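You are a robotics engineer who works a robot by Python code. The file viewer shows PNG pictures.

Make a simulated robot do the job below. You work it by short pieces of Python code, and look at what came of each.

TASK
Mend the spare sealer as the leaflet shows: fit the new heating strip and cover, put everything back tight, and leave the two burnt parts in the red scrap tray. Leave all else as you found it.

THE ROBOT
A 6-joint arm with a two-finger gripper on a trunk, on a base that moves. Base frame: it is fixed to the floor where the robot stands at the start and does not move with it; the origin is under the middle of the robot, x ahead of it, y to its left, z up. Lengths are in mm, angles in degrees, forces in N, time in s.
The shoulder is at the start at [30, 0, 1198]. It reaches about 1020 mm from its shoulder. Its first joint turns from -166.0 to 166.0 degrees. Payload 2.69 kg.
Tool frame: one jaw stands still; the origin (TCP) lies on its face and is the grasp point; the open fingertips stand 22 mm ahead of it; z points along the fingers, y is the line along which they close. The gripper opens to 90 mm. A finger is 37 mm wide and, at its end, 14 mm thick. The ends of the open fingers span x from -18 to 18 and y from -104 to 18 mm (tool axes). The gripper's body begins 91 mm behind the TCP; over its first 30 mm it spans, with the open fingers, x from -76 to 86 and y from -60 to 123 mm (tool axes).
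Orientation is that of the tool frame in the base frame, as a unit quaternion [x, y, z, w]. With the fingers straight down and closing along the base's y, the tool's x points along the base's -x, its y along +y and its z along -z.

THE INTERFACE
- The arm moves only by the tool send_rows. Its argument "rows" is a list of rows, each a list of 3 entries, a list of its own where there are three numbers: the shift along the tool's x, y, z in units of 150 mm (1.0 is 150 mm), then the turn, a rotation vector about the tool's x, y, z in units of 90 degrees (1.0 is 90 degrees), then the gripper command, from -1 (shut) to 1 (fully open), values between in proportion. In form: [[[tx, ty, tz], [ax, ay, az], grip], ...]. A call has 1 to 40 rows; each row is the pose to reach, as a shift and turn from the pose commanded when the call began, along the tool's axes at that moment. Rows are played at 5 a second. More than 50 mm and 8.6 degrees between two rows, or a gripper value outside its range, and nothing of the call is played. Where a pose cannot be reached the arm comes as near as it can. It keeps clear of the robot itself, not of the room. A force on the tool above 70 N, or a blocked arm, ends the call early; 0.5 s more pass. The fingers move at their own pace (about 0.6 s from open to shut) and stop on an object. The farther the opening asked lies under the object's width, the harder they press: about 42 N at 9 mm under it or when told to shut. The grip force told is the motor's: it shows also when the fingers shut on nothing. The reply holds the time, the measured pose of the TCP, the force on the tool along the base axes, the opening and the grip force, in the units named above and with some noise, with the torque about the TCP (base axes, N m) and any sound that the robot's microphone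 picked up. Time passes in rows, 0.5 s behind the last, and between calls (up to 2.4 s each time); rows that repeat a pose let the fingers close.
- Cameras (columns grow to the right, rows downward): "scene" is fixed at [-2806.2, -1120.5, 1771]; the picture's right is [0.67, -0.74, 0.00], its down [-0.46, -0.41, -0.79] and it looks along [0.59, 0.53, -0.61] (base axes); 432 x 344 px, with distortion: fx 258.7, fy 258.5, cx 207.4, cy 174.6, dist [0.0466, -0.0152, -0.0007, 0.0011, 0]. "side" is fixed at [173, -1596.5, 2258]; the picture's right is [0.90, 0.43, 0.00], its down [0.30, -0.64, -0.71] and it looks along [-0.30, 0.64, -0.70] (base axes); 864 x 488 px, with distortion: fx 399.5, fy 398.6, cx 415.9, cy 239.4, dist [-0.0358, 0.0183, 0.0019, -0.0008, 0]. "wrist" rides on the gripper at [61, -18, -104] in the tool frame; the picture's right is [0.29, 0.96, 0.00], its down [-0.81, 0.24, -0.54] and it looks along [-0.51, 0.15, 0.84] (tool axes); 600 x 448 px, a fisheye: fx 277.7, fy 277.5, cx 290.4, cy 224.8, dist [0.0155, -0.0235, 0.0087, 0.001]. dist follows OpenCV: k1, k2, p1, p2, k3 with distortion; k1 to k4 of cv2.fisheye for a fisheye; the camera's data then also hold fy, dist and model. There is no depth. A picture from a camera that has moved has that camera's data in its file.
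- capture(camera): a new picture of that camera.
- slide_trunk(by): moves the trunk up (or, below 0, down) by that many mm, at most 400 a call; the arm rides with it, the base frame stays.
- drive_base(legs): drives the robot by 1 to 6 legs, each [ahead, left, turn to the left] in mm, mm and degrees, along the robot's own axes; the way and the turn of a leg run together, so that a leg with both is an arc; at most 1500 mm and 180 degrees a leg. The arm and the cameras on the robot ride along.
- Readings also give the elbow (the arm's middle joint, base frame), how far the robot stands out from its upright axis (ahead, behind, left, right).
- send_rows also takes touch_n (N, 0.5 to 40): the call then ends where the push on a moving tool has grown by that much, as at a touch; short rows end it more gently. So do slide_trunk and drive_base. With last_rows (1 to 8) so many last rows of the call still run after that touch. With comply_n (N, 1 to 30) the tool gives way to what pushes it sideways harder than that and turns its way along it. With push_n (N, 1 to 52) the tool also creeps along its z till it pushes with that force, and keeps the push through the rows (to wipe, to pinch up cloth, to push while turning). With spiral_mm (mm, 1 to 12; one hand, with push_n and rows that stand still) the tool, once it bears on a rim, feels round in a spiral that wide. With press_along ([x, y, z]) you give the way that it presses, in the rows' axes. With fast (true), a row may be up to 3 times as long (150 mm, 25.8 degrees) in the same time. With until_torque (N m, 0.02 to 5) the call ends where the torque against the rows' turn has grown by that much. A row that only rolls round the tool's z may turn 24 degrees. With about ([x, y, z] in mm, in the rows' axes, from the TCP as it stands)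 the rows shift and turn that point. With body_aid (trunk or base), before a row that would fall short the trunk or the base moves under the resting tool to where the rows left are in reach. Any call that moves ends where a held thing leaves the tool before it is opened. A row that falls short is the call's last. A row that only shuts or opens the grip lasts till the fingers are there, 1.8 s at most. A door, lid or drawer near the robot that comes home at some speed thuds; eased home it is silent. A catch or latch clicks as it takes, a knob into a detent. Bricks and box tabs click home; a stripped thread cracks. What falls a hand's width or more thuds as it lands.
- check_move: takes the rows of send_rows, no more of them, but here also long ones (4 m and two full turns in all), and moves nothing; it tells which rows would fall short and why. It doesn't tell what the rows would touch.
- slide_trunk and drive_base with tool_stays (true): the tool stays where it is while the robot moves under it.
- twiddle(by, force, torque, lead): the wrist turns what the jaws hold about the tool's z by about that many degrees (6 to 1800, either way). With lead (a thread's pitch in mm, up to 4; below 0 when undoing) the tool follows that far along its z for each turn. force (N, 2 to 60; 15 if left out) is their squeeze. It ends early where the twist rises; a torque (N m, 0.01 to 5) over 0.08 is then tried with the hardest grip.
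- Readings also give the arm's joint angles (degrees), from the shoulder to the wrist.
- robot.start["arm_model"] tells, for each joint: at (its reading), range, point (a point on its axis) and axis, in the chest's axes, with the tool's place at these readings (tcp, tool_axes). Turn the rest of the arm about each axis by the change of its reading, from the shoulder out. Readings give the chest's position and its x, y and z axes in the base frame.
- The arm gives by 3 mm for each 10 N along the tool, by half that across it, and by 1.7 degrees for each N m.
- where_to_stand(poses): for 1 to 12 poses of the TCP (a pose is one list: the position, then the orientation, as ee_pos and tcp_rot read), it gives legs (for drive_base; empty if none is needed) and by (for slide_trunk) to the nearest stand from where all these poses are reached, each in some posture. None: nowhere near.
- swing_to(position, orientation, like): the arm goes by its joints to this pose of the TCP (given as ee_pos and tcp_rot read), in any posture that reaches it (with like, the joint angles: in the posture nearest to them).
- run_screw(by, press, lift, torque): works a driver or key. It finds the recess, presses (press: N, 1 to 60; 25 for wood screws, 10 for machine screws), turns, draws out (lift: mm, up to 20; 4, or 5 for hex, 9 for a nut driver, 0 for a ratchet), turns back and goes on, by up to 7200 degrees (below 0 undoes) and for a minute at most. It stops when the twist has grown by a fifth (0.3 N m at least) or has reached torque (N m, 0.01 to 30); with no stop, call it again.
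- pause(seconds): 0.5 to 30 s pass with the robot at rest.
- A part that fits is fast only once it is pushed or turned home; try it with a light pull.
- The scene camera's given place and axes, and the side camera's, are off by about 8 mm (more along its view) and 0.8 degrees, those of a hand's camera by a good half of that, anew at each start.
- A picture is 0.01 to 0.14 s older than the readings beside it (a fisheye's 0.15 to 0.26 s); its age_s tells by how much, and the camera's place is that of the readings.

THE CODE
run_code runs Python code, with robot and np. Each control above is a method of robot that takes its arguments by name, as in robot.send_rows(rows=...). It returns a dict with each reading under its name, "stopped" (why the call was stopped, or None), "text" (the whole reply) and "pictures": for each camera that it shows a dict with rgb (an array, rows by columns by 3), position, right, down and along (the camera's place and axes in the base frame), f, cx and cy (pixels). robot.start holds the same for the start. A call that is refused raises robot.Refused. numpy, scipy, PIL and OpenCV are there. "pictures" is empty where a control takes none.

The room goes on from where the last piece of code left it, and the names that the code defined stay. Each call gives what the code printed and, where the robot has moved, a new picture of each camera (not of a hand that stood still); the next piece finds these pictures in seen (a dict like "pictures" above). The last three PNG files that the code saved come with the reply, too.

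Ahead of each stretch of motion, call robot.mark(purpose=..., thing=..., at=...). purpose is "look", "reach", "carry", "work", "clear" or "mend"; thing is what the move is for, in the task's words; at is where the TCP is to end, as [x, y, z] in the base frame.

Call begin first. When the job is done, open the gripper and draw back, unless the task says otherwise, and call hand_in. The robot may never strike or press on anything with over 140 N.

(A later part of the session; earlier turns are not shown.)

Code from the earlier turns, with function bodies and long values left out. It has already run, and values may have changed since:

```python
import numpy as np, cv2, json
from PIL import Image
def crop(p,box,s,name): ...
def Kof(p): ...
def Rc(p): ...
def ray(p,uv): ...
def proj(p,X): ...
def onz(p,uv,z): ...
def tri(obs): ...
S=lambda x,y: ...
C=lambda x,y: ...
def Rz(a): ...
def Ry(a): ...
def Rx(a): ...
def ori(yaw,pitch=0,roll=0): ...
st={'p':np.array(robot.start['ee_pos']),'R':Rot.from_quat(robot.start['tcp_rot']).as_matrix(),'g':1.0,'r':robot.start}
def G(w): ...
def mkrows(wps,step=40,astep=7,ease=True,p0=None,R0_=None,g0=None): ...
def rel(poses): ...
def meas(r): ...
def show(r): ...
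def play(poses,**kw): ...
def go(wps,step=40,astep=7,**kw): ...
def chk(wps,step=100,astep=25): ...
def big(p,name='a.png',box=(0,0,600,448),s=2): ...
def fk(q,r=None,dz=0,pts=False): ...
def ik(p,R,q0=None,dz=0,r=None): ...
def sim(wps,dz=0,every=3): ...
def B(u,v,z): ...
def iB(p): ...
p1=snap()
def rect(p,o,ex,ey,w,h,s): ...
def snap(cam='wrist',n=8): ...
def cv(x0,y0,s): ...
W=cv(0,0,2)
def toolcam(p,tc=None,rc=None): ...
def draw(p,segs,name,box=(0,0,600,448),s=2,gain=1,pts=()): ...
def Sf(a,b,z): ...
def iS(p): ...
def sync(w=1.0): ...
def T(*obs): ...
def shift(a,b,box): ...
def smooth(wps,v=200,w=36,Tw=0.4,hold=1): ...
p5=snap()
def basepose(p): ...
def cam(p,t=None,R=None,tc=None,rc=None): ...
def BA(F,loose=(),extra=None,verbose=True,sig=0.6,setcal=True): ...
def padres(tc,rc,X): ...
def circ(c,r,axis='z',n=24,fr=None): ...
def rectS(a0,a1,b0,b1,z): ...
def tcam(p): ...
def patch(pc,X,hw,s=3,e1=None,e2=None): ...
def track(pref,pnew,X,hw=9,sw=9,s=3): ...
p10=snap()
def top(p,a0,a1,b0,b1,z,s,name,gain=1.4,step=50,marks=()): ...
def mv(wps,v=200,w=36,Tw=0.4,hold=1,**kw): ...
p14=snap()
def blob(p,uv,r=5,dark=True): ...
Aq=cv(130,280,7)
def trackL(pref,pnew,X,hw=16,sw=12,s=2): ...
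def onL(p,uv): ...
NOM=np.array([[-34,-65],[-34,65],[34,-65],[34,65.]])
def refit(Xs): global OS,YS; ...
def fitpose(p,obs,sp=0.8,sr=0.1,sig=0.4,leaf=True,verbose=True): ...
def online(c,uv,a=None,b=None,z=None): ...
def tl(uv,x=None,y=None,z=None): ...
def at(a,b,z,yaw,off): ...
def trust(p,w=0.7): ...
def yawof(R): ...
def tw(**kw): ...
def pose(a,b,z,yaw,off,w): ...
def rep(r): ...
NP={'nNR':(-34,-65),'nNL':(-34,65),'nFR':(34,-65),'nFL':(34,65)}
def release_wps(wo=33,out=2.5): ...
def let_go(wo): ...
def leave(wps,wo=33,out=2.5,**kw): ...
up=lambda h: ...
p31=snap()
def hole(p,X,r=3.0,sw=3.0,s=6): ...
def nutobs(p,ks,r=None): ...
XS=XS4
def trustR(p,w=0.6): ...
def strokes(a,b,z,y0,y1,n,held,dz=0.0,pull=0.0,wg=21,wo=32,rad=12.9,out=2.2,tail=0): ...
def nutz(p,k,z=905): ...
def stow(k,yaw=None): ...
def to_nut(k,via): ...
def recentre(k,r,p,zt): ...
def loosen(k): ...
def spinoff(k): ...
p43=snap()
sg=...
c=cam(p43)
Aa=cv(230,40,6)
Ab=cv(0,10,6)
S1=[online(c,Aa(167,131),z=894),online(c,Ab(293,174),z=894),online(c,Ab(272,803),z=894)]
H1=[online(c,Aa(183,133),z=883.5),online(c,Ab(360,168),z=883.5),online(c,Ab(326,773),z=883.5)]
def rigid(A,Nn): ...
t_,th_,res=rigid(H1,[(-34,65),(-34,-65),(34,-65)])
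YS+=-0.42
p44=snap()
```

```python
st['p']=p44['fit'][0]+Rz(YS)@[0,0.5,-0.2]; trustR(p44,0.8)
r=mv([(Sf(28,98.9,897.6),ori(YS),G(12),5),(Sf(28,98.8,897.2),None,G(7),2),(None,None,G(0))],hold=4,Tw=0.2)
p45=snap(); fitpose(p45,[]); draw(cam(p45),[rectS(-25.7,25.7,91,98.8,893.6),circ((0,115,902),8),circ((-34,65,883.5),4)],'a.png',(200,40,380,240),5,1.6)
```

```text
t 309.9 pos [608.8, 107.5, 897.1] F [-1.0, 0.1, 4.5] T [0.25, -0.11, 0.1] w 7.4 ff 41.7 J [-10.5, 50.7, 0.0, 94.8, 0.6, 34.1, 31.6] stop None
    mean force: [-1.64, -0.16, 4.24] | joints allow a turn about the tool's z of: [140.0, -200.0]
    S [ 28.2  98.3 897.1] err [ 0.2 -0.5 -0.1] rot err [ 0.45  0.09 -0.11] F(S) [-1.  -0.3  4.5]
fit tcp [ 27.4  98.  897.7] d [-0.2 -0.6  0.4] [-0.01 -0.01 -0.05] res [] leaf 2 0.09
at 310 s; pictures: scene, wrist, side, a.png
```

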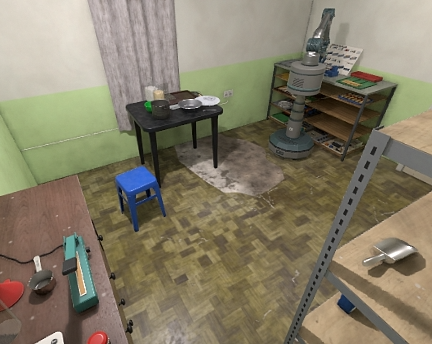

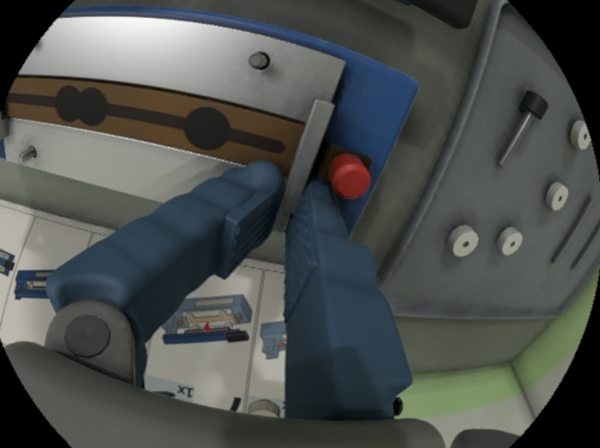

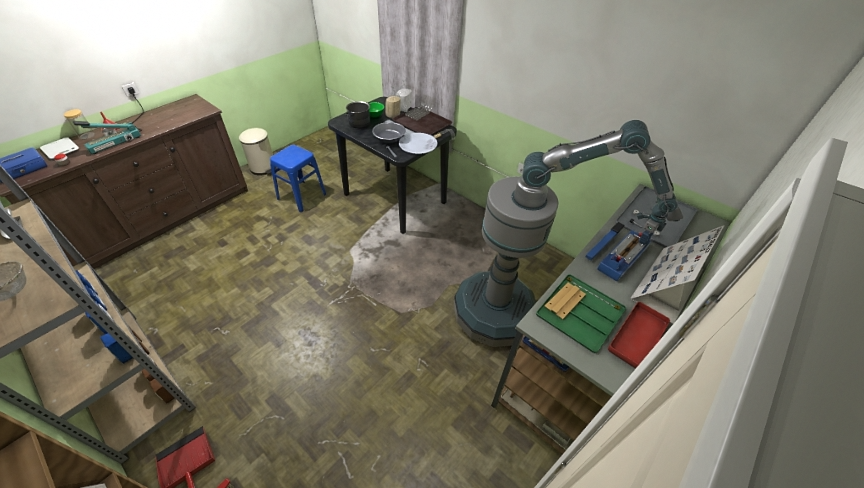

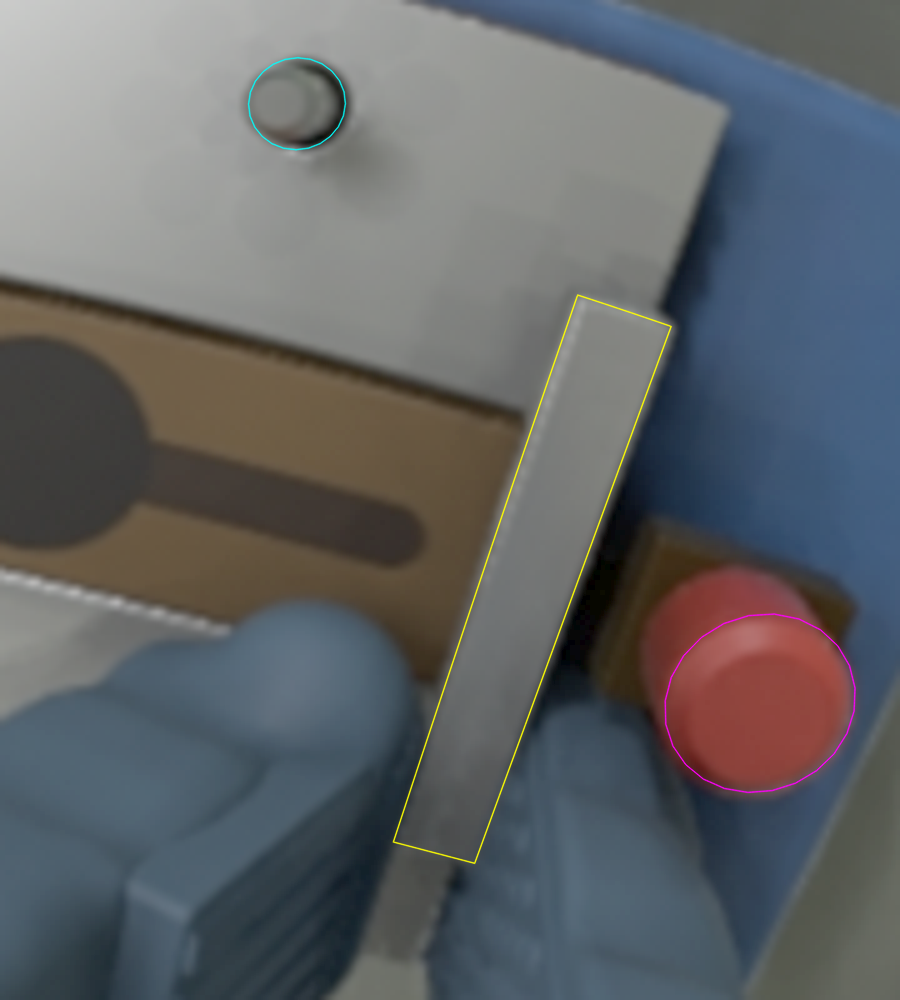

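```python
FRHOME=(st['p'].copy(),st['R'].copy(),p45)
robot.mark(purpose='carry',thing='clamp frame',at=Sf(100,-360,855).tolist())
r=mv([(Sf(28,98.8,922),None,None)],v=18,hold=3,touch_n=15)
print((np.array(r['wrist_torque'])@Rz(YS)).round(2))
p46=snap(); fitpose(p46,[]); draw(cam(p46),[],'a.png',s=2,gain=1.4)
for nm,X,hw in [('holeNL',Sf(-34,65,883.5),7),('corner',Sf(-44.5,98.8,883.5),7)]: print(nm,proj(cam(p45),X))
Image.fromarray(np.hstack([p45['rgb'][:260,:400],p46['rgb'][:260,:400]])).resize((1600,520),Image.BICUBIC).save('b.png')
```

```text
t 312.5 pos [608.3, 106.9, 921.3] F [-0.5, 0.0, -2.4] T [0.19, -0.2, 0.01] w 7.4 ff 42.1 J [-10.5, 48.2, 0.0, 95.1, 0.3, 36.5, 32.1] stop None
    mean force: [-0.37, -0.14, -2.14] | joints allow a turn about the tool's z of: [140.0, -200.0]
    S [ 27.9  97.6 921.3] err [-0.1 -1.2 -0.7] rot err [ 0.09  0.13 -0.23] F(S) [-0.5 -0.2 -2.4]
[ 0.25 -0.12  0.01]
fit tcp [ 27.7  98.3 921.7] d [-0.4  0.3  0.3] [ 0.01 -0.01 -0.04] res [] leaf 3 0.11
holeNL [258.87  60.24]
corner [344.61  61.38]
at 313 s; pictures: scene, wrist, side, a.png, b.png
```

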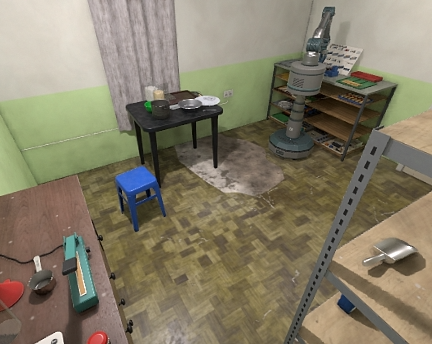

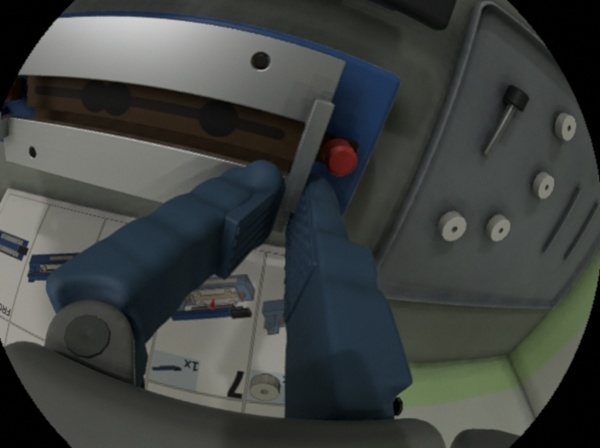

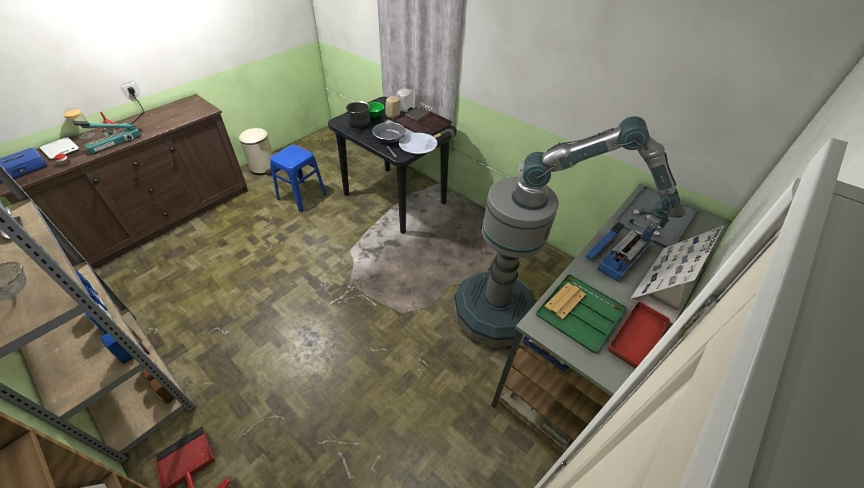

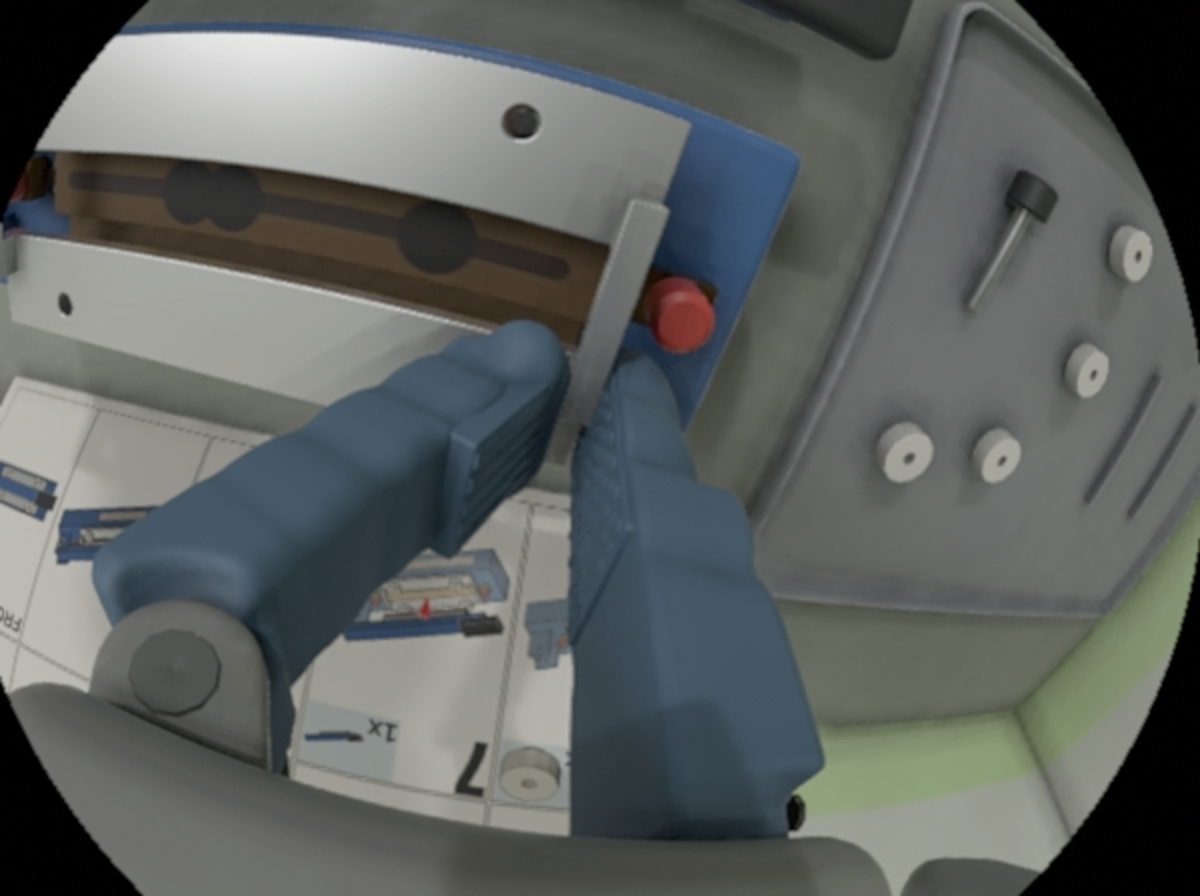

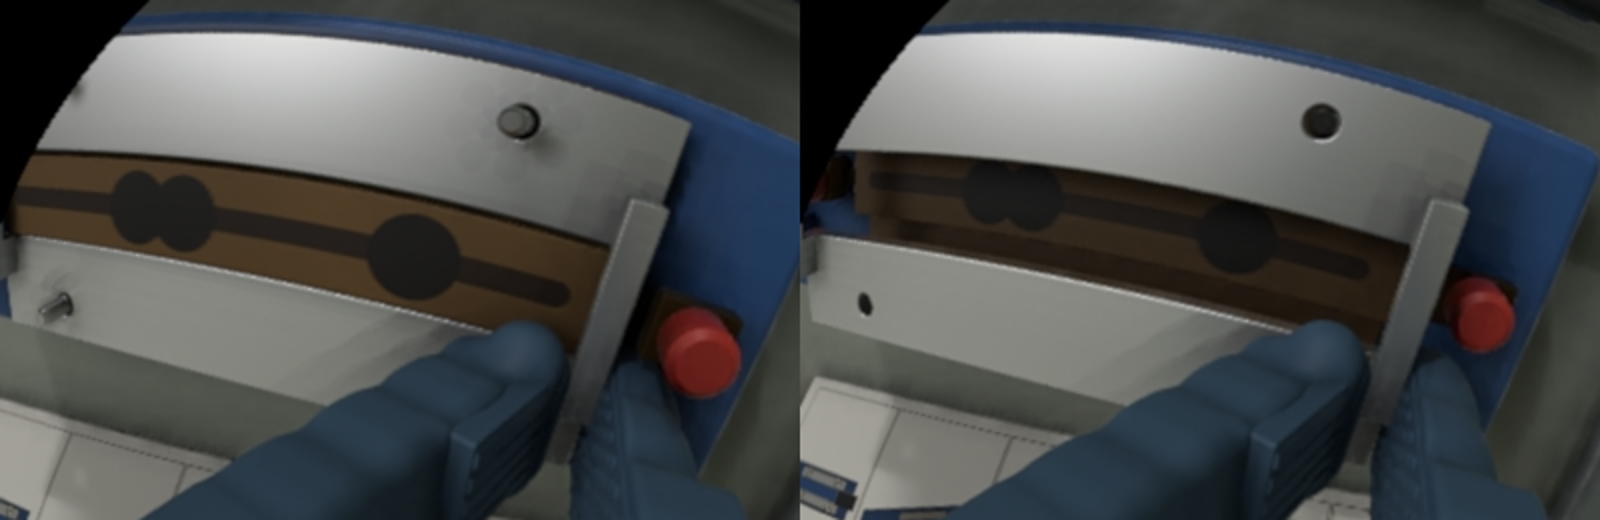

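```python
top(p1,-180,340,-640,-220,833,2,'a.png');
for k in ('stripN','stripF','covNL','covFL','covFR','covNR','leafBR'): print(k,iS(XS[k]).round(1))
fitpose(p31,nutobs(p31,[]),verbose=False)
print('rib1 far');T((cam(p1),W(479,386)),(cam(p31),W(1010,594)),(cam(p5),W(133,474)))
print('rib2 far');T((cam(p1),W(371,360)),(cam(p31),W(1025,636)),(cam(p5),W(62,452)),(cam(p14),Aq(1043,725)))
draw(cam(p31),[],'b.png',(380,220,600,420),5,1.5)
```

```text
stripN [-108.1 -333.9  832.2]
stripF [ 120.7 -316.1  832.6]
covNL [ -89.8 -389.1  836.4]
covFL [ -21.8 -389.4  835.9]
covFR [ -21.7 -519.5  836.2]
covNR [ -88.8 -519.5  835.7]
leafBR [ 139.7 -227.6  824.4]
rib1 far
[ 146.2 -398.2  830.8] [-0.1  0.5] [0.2 0.2] [ 0.2 -0.7]
rib2 far
[ 152.4 -478.9  828.8] [ 0.7 -0.2] [ 0.5 -1. ] [ 0.2 -1.4] [0.  1.3]
at 313 s; pictures: a.png, b.png
```

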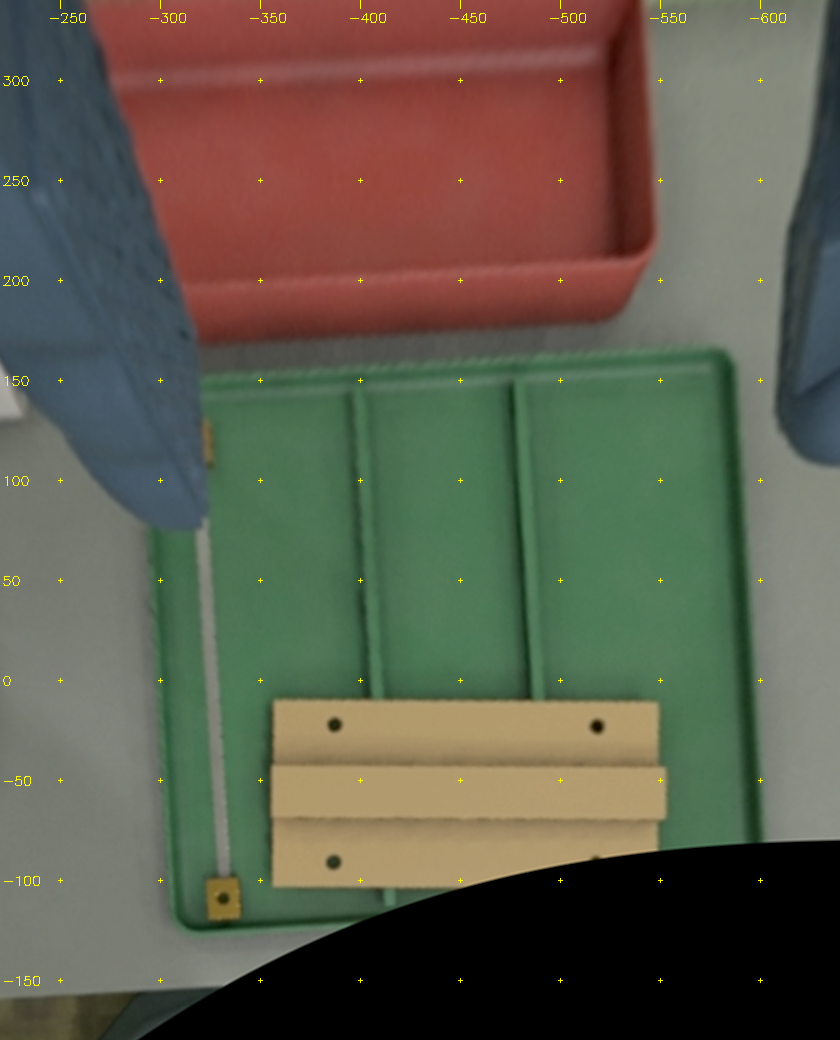

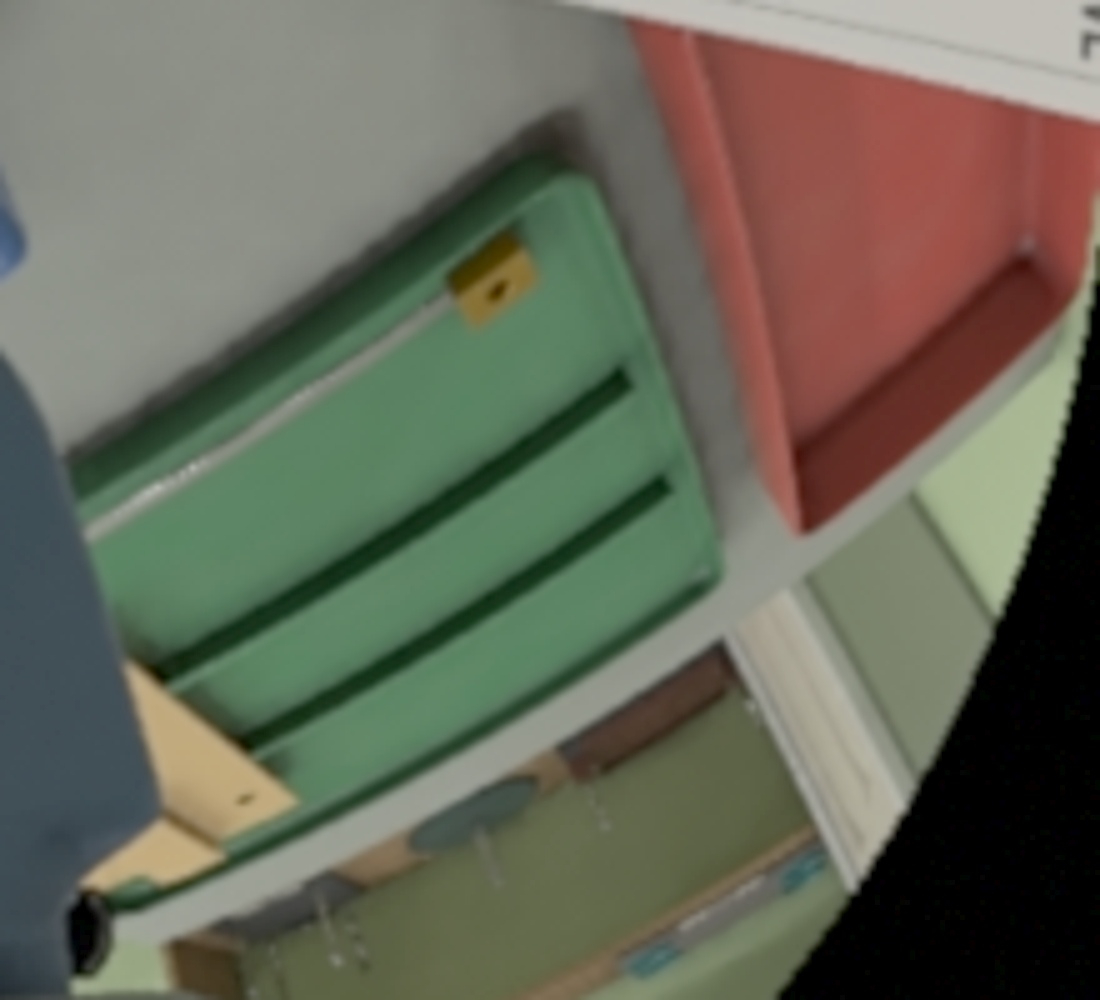

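```python
FP=(80,-468)
r=mv([(Sf(28,98.8,975),None,None,110),(Sf(45,-200,975),None,None),(Sf(FP[0]+28,FP[1]+98.8,925),None,None),(Sf(FP[0]+28,FP[1]+98.8,864),None,None,90)],v=170,Tw=0.6,hold=2)
p47=snap(); fitpose(p47,[]); draw(cam(p47),[],'a.png',s=2,gain=1.3)
```

```text
t 318.6 pos [509.9, -354.4, 863.9] F [-0.2, 0.4, -1.8] T [0.16, -0.15, 0.01] w 7.4 ff 41.5 J [36.6, 55.3, 0.0, 91.7, 0.0, 32.9, -14.8] stop None
    mean force: [0.02, -0.1, -2.3] | joints allow a turn about the tool's z of: [180.0, -150.0]
    S [ 105.9 -367.6  863.9] err [-2.1  1.6 -0.1] rot err [ 0.07  0.25 -0.23] F(S) [-0.3  0.3 -1.8]
fit tcp [ 106.1 -369.4  862.2] d [-0.1 -0.6 -1.2] [ 0.02  0.01 -0.01] res [] leaf 5 0.19
at 319 s; pictures: scene, wrist, side, a.png
```

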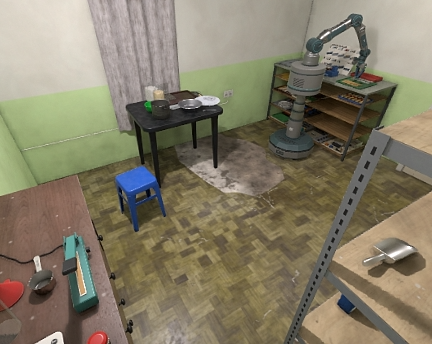

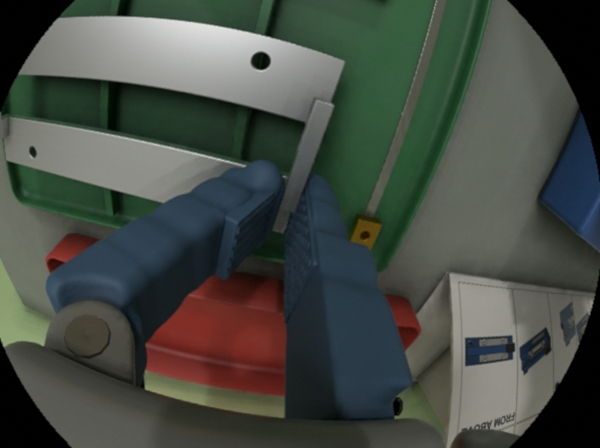

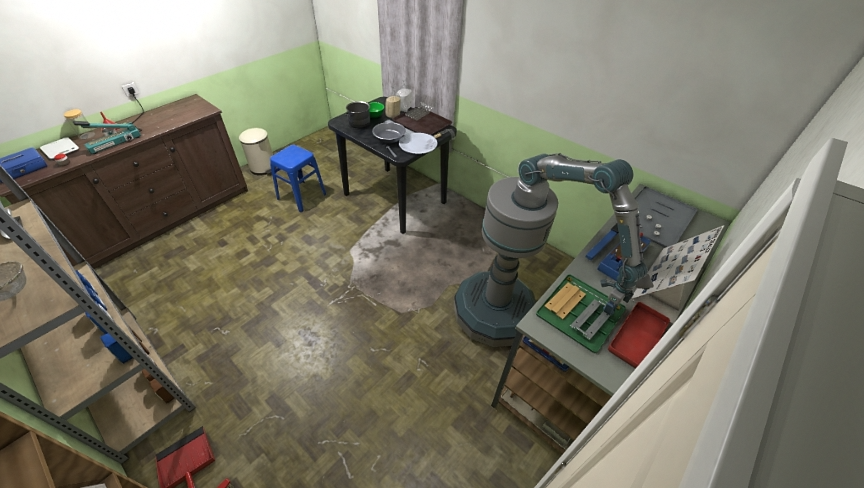

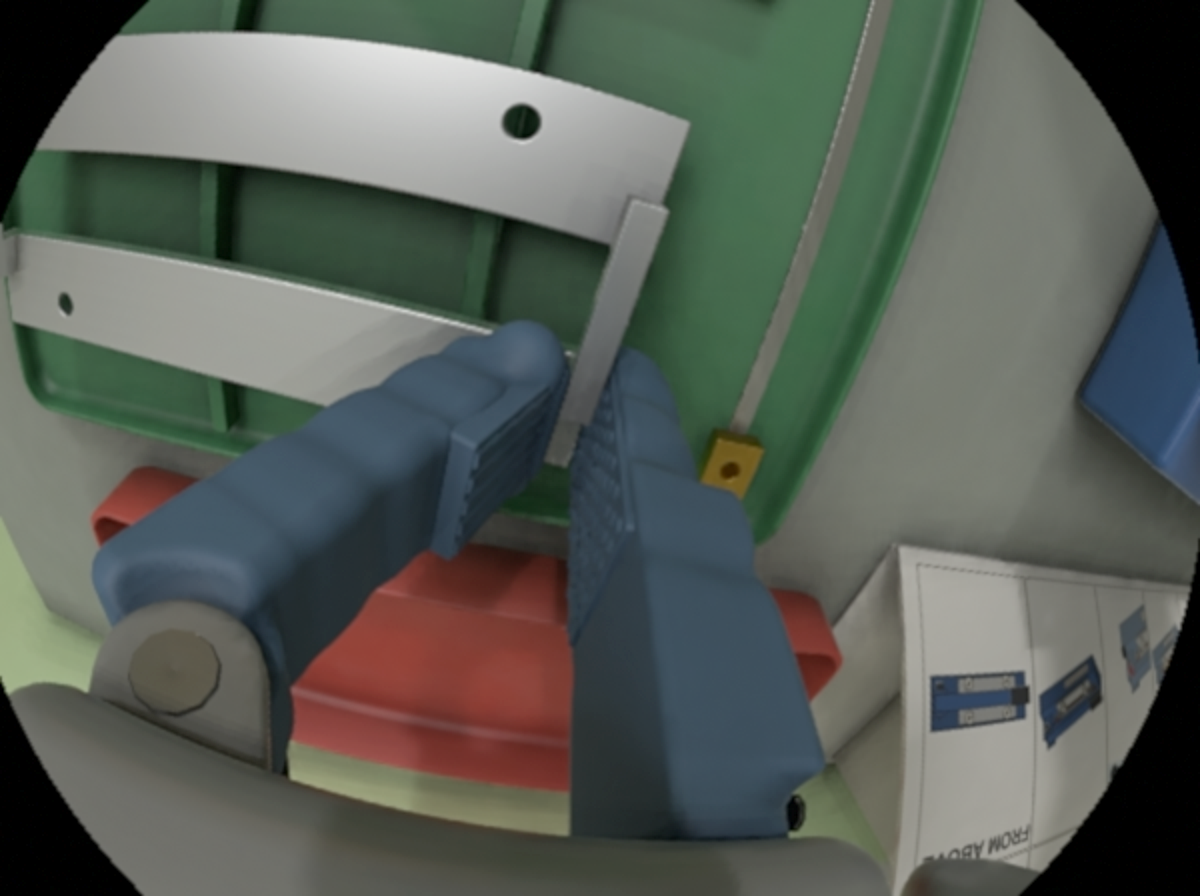

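```python
trust(p47,0.7)
r=mv([(Sf(FP[0]+28,FP[1]+100.5,843),None,None)],v=9,touch_n=2.5,hold=1,Tw=0.2)
print((np.array(r['wrist_torque'])@Rz(YS)).round(2))
p48=snap(); fitpose(p48,[]); draw(cam(p48),[],'a.png',s=2,gain=1.3)
```

```text
t 320.6 pos [510.9, -355.4, 854.4] F [0.9, 0.1, -1.9] T [0.12, -0.14, 0.04] w 7.4 ff 42.1 J [36.5, 56.4, 0.0, 91.1, 0.0, 32.4, -14.8] stop stopped in row 8: the force on the tool changed by as much as was asked; the commanded pose now lies on the row's line, as far along as the tool got
    joints allow a turn about the tool's z of: [180.0, -150.0] | stopped in row 8: the force on the tool changed by as much as was asked; the commanded pose now lies on the row's line, as far along as the tool got
    S [ 107.2 -368.2  854.4] err [-0.8 -0.7 11.4] rot err [ 0.2   0.16 -0.23] F(S) [ 0.8  0.4 -1.9]
[ 0.16 -0.09  0.04]
fit tcp [ 107.  -368.8  853. ] d [-0.2 -0.4 -1.2] [ 0.01  0.02 -0.  ] res [] leaf 5 0.16
at 321 s; pictures: scene, wrist, side, a.png
```

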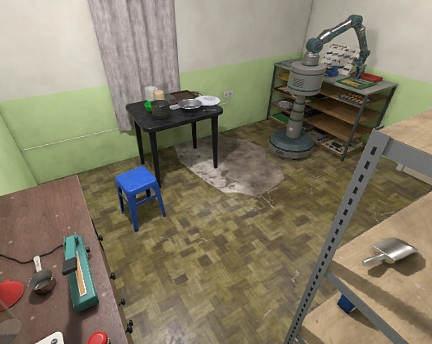

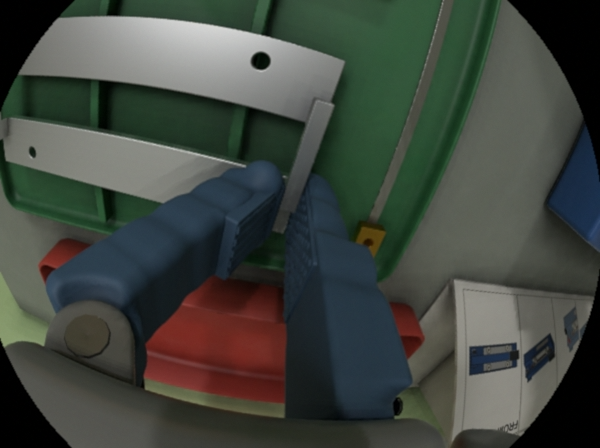

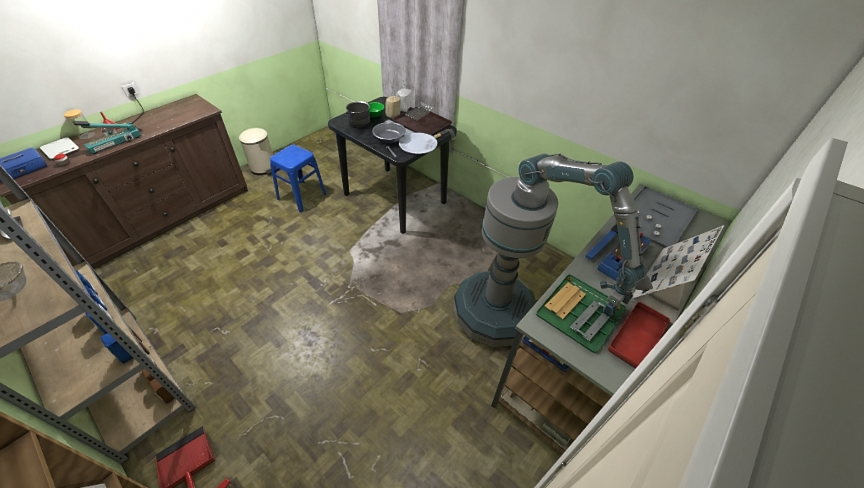

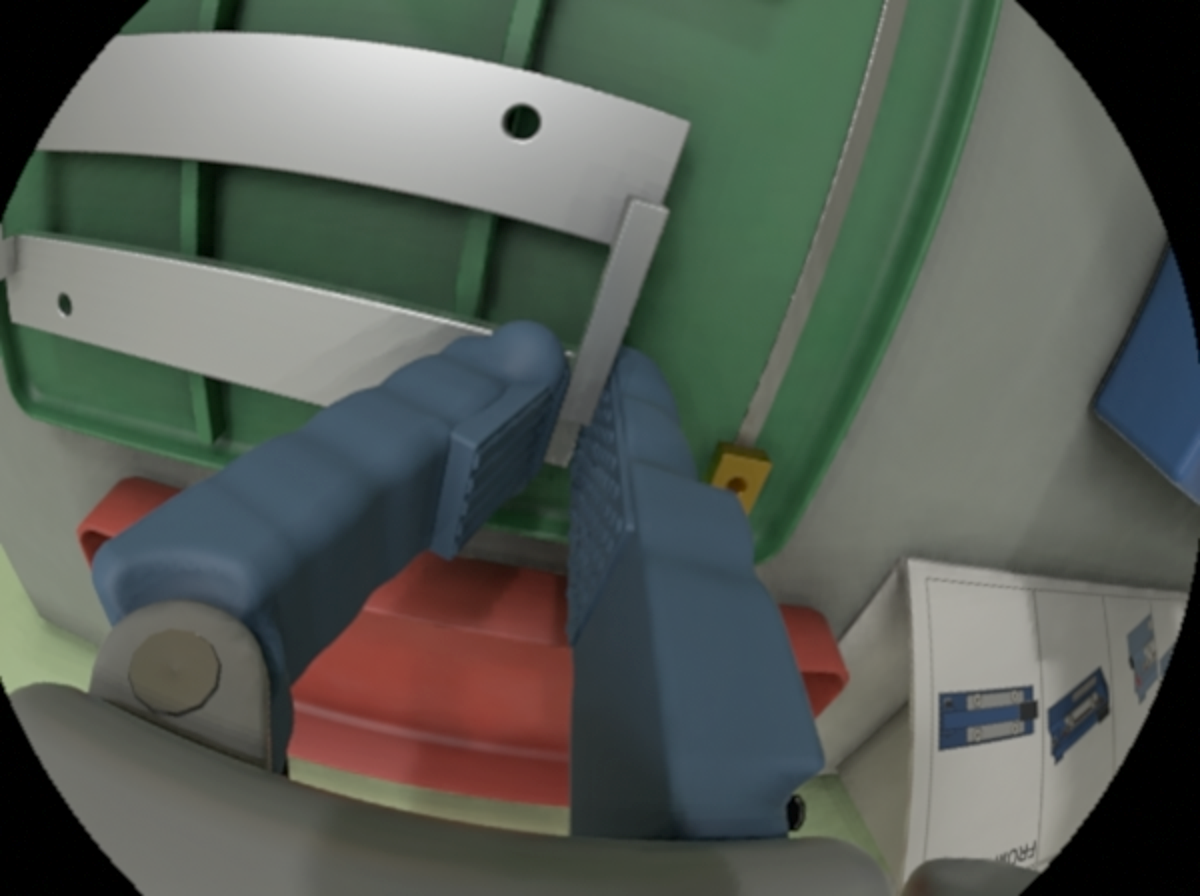

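```python
st['p']=p48['fit'][0]*0.7+st['p']*0.3
FRSET=(st['p'].copy(),st['R'].copy(),p48)
robot.mark(purpose='clear',thing='clamp frame',at=up(35).tolist())
p_,R_=st['p'].copy(),st['R'].copy()
play([(p_-[0,0,0.5],R_,G(0)),(p_+[0,0,0.3],R_,G(12))])
r=mv([(p_+R_[:,1]*1.8+[0,0,2],None,None,8),(p_+R_[:,1]*1.8+[0,0,35],None,None,60)],Tw=0.3,hold=1)
p49=snap(); fitpose(p49,[]); draw(cam(p49),[],'a.png',s=1.5,gain=1.3)
robot.mark(purpose='reach',thing='burnt cover',at=Sf(-46,0,896).tolist())
r=mv([(Sf(70,-330,975),ori(YS+18),G(25)),(Sf(-40,-40,975),ori(YS+82),G(66)),(Sf(-50,0,935),ori(YS+90),None,90)],v=200,w=40,hold=2)
p50=snap(); fitpose(p50,[]); draw(cam(p50),[],'b.png',s=2,gain=1.4)
```

```text
t 321.3 pos [510.0, -353.9, 854.0] F [-0.8, -0.1, 0.2] T [-0.02, -0.01, -0.01] w 12.1 ff 0.2 J [36.5, 56.4, 0.0, 91.2, 0.2, 32.3, -14.9] stop None
    joints allow a turn about the tool's z of: [180.0, -150.0]
t 323.2 pos [510.9, -353.5, 889.3] F [-0.5, 0.1, -0.2] T [-0.01, 0.0, 0.01] w 12.4 ff 0.1 J [36.5, 52.5, 0.0, 92.4, 0.0, 35.1, -14.7] stop None
    joints allow a turn about the tool's z of: [180.0, -150.0]
    S [ 106.5 -366.4  889.3] err [-0.5  0.5  0.9] rot err [ 0.2   0.16 -0.23] F(S) [-0.5 -0.1 -0.2]
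fit tcp [ 105.5 -367.9  888.2] d [-1.1 -0.6 -1.2] [-0.02  0.01  0.01] res [] leaf 8 0.24
t 327.4 pos [501.2, 46.1, 934.7] F [-0.2, 0.7, -0.2] T [-0.01, 0.0, -0.04] w 65.8 ff 0.1 J [-5.5, 36.9, 0.0, 118.1, 0.1, 24.7, -63.1] stop None
    mean force: [0.08, -0.11, -0.17] | joints allow a turn about the tool's z of: [230.0, -110.0]
    S [-49.3   1.7 934.7] err [ 0.7  1.7 -0.3] rot err [ 0.03 -0.16 -0.04] F(S) [-0.4  0.6 -0.2]
fit tcp [-48.2   0.2 935.4] d [ 0.5 -0.6  0.3] [-0.02 -0.02 -0.03] res [] leaf 1 0.13
at 327 s; pictures: scene, wrist, side, a.png, b.png
```

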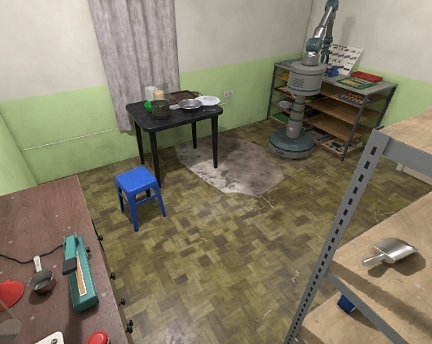

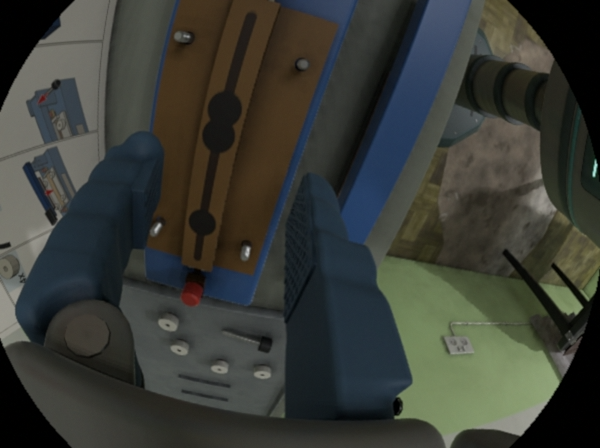

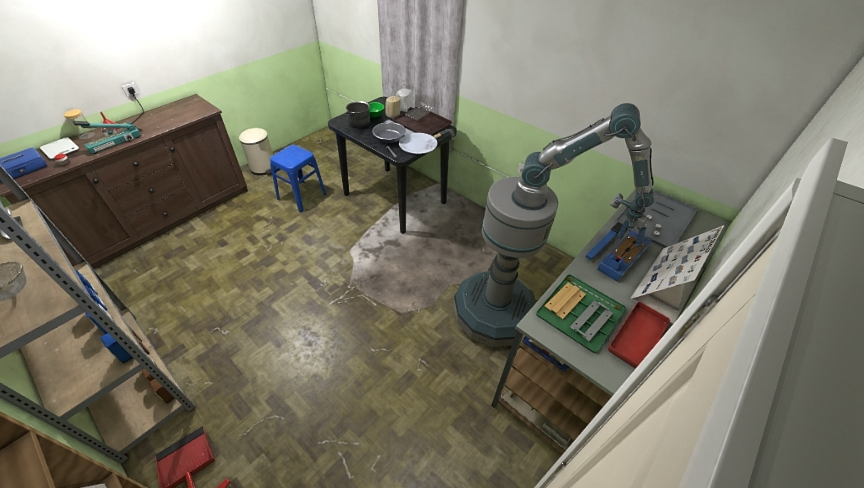

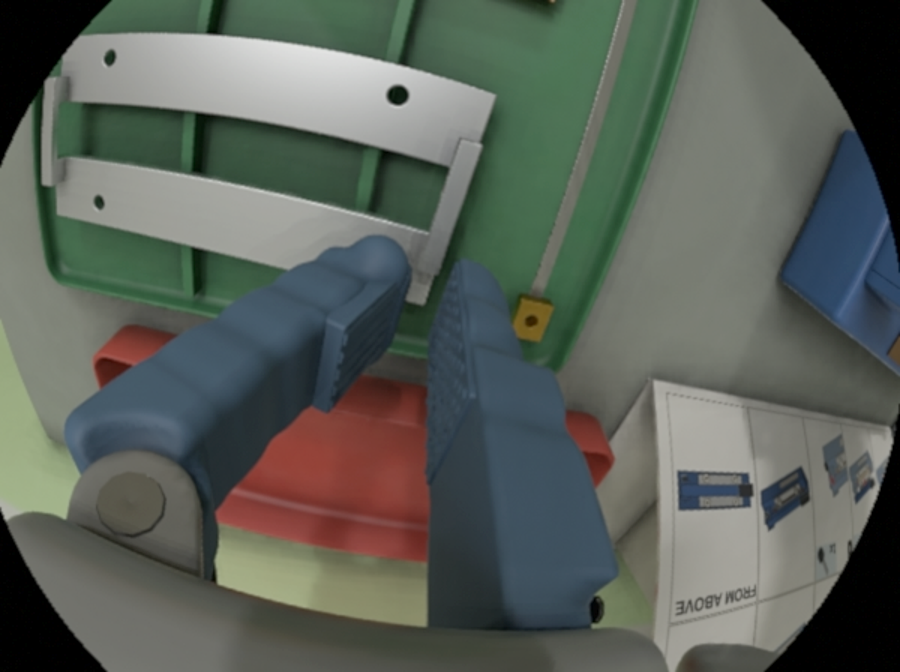

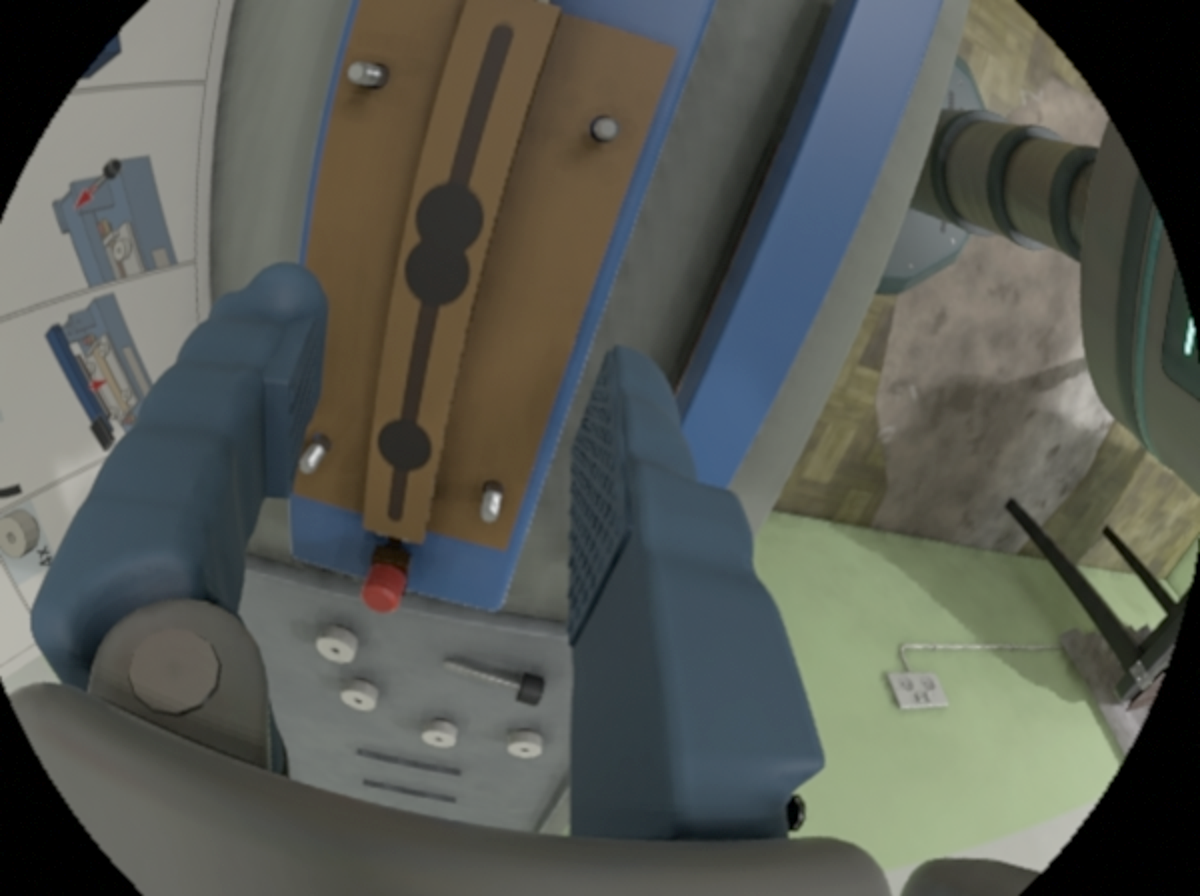

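```python
draw(cam(p50),[],'a.png',(140,190,290,320),7,1.6); draw(cam(p50),[],'b.png',(160,0,370,100),6,1.6); draw(cam(p10),[],'c.png',(0,80,110,200),8,1.3)
```

```text
at 327 s; pictures: a.png, b.png, c.png
```

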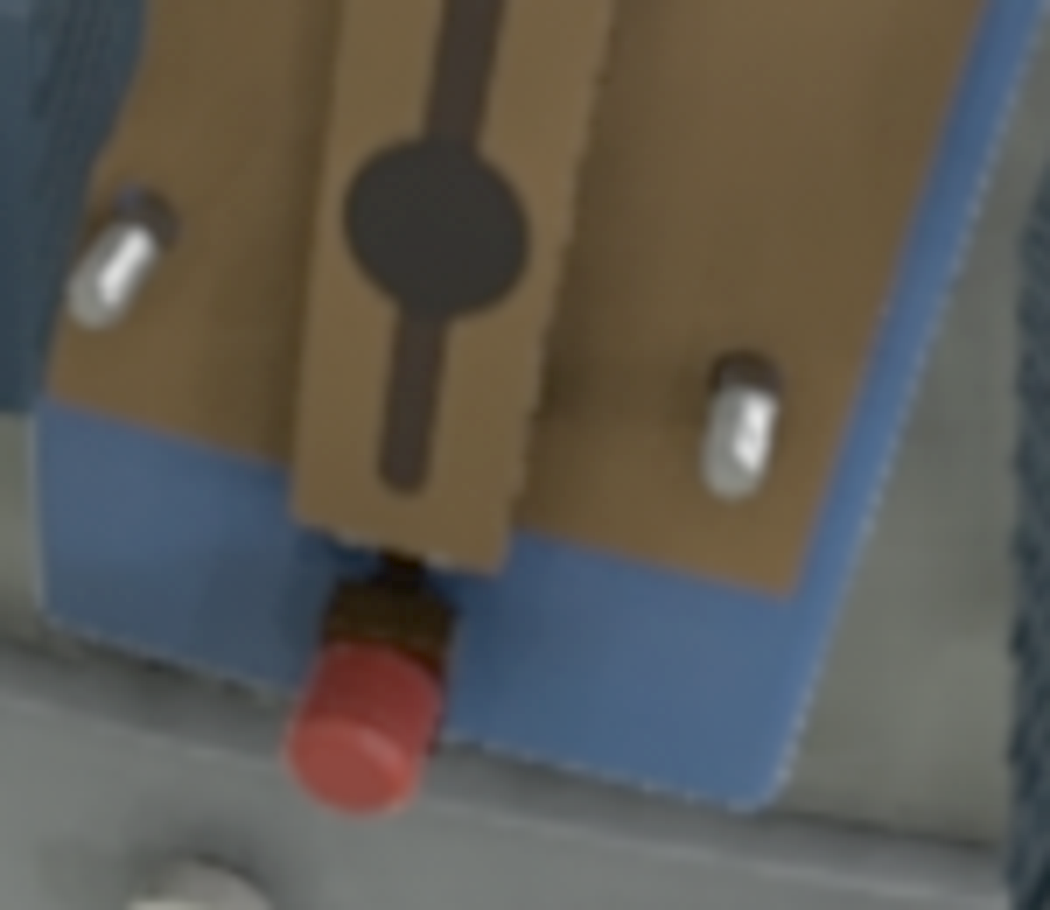

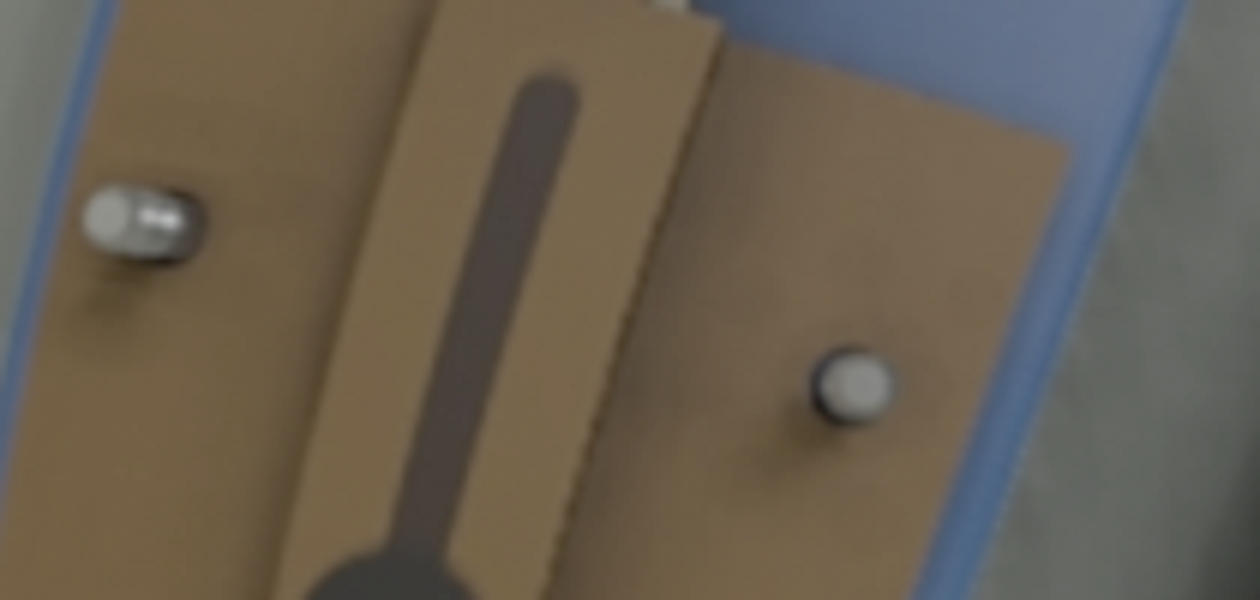

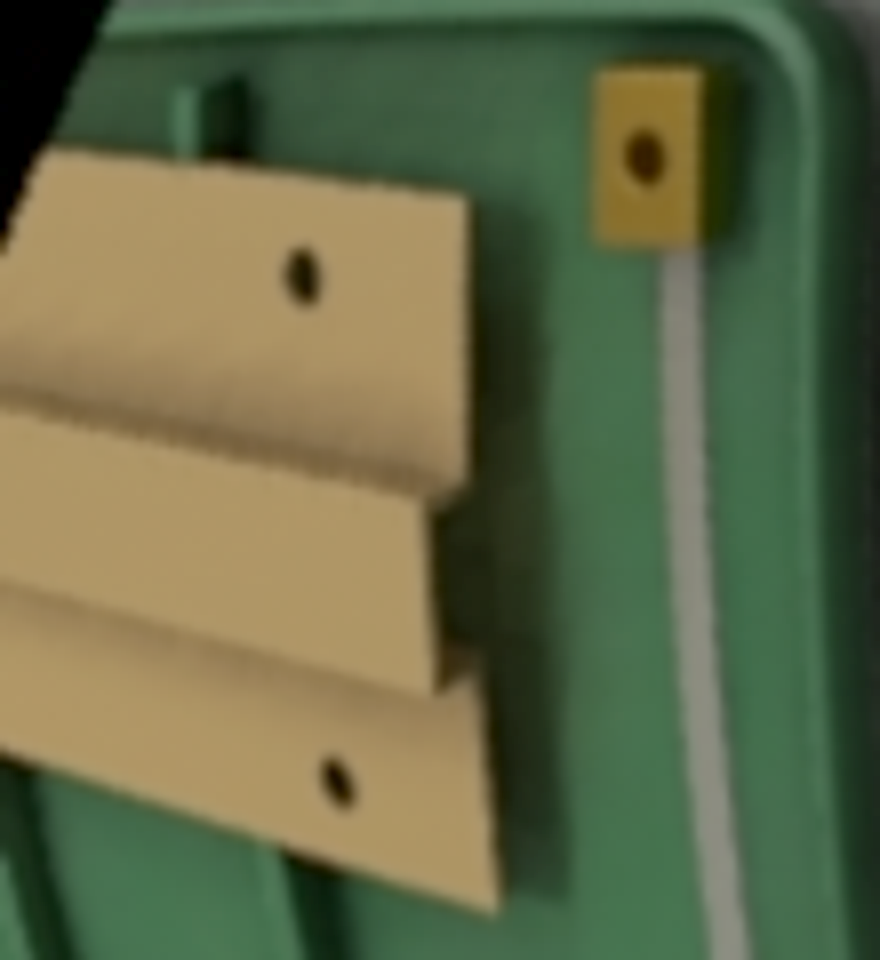

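```python
Aa=cv(140,190,7);Ab=cv(160,0,6);Ac=cv(0,80,8)
def studs_obs(p,picks,z=894): return [(Sf(*NP[k],z),np.array(uv)) for k,uv in picks.items()]
c=cam(p50)
for z in (892,894,896): print(z,[online(c,uv,z=z)[:2] for uv in (Aa(95,303),Aa(732,475),Ab(108,220),Ab(862,385))])
for z in (876,878,880): print(z,'holes',[online(c,uv,z=z)[:2] for uv in (Aa(140,222),Aa(745,383),Ab(163,227),Ab(852,387))],'corners',[online(c,uv,z=z)[:2] for uv in (Aa(47,397),Aa(793,600),Ab(1072,148))])
for z in (884,886,888): print(z,'ridge',[online(c,uv,z=z)[:2] for uv in (Aa(292,518),Aa(503,575),Ab(725,24))])
c=cam(p10);print('new: flange corners',[online(c,Ac(*uv),z=836) for uv in [(467,197),(498,915),(466,483),(476,680)]],'ridge',[online(c,Ac(*uv),b=-358.7) for uv in [(424,500),(438,697)]])
print('lug top',[online(c,Ac(*uv),z=832.3) for uv in [(593,67),(702,65),(592,245),(703,248)]],'strip',[online(c,Ac(*uv),z=z) for uv in [(663,255),(702,255)] for z in (828,831)])
```

```text
892 [array([34.7, 65.6]), array([-33.8,  65.8]), array([ 35. , -65.2]), array([-34. , -65.4])]
894 [array([33.9, 63.9]), array([-33.7,  64.1]), array([ 34.1, -65.1]), array([-33.9, -65.4])]
896 [array([33.1, 62.2]), array([-33.6,  62.3]), array([ 33.3, -65.1]), array([-33.8, -65.3])]
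876 holes [array([36.1, 66.3]), array([-33.1,  66.3]), array([ 35.7, -65.5]), array([-33.8, -65.2])] corners [array([47.8, 95.4]), array([-45.1,  96. ]), array([-45.7, -95.1])]
878 holes [array([35.4, 64.7]), array([-33.1,  64.8]), array([ 34.9, -65.5]), array([-33.7, -65.2])] corners [array([46.9, 93.5]), array([-44.9,  94.1]), array([-45.5, -94.7])]
880 holes [array([34.6, 63.2]), array([-33. ,  63.2]), array([ 34.1, -65.5]), array([-33.6, -65.2])] corners [array([46. , 91.6]), array([-44.7,  92.2]), array([-45.3, -94.4])]
884 ridge [array([13.5, 95.5]), array([-11.8,  95.6]), array([-12.4, -95.2])]
886 ridge [array([13. , 93.5]), array([-12. ,  93.6]), array([-12.6, -94.7])]
888 ridge [array([12.4, 91.5]), array([-12.2,  91.6]), array([-12.8, -94.3])]
new: flange corners [array([-102.1, -359.1,  836. ]), array([  -9.4, -359.3,  836. ]), array([ -67.7, -359.1,  836. ]), array([ -42.4, -359.1,  836. ])] ridge [array([ -68.6, -358.7,  844.2]), array([ -43.6, -358.7,  843.8])]
lug top [array([-117.5, -343. ,  832.3]), array([-119.1, -326.6,  832.3]), array([ -97.5, -341.4,  832.3]), array([ -99.1, -324.4,  832.3])] strip [array([ -96.2, -333.8,  828. ]), array([ -97.2, -331.3,  831. ]), array([ -96.9, -327.8,  828. ]), array([ -97.9, -325.5,  831. ])]
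at 327 s; pictures: none, as the robot has not moved
```

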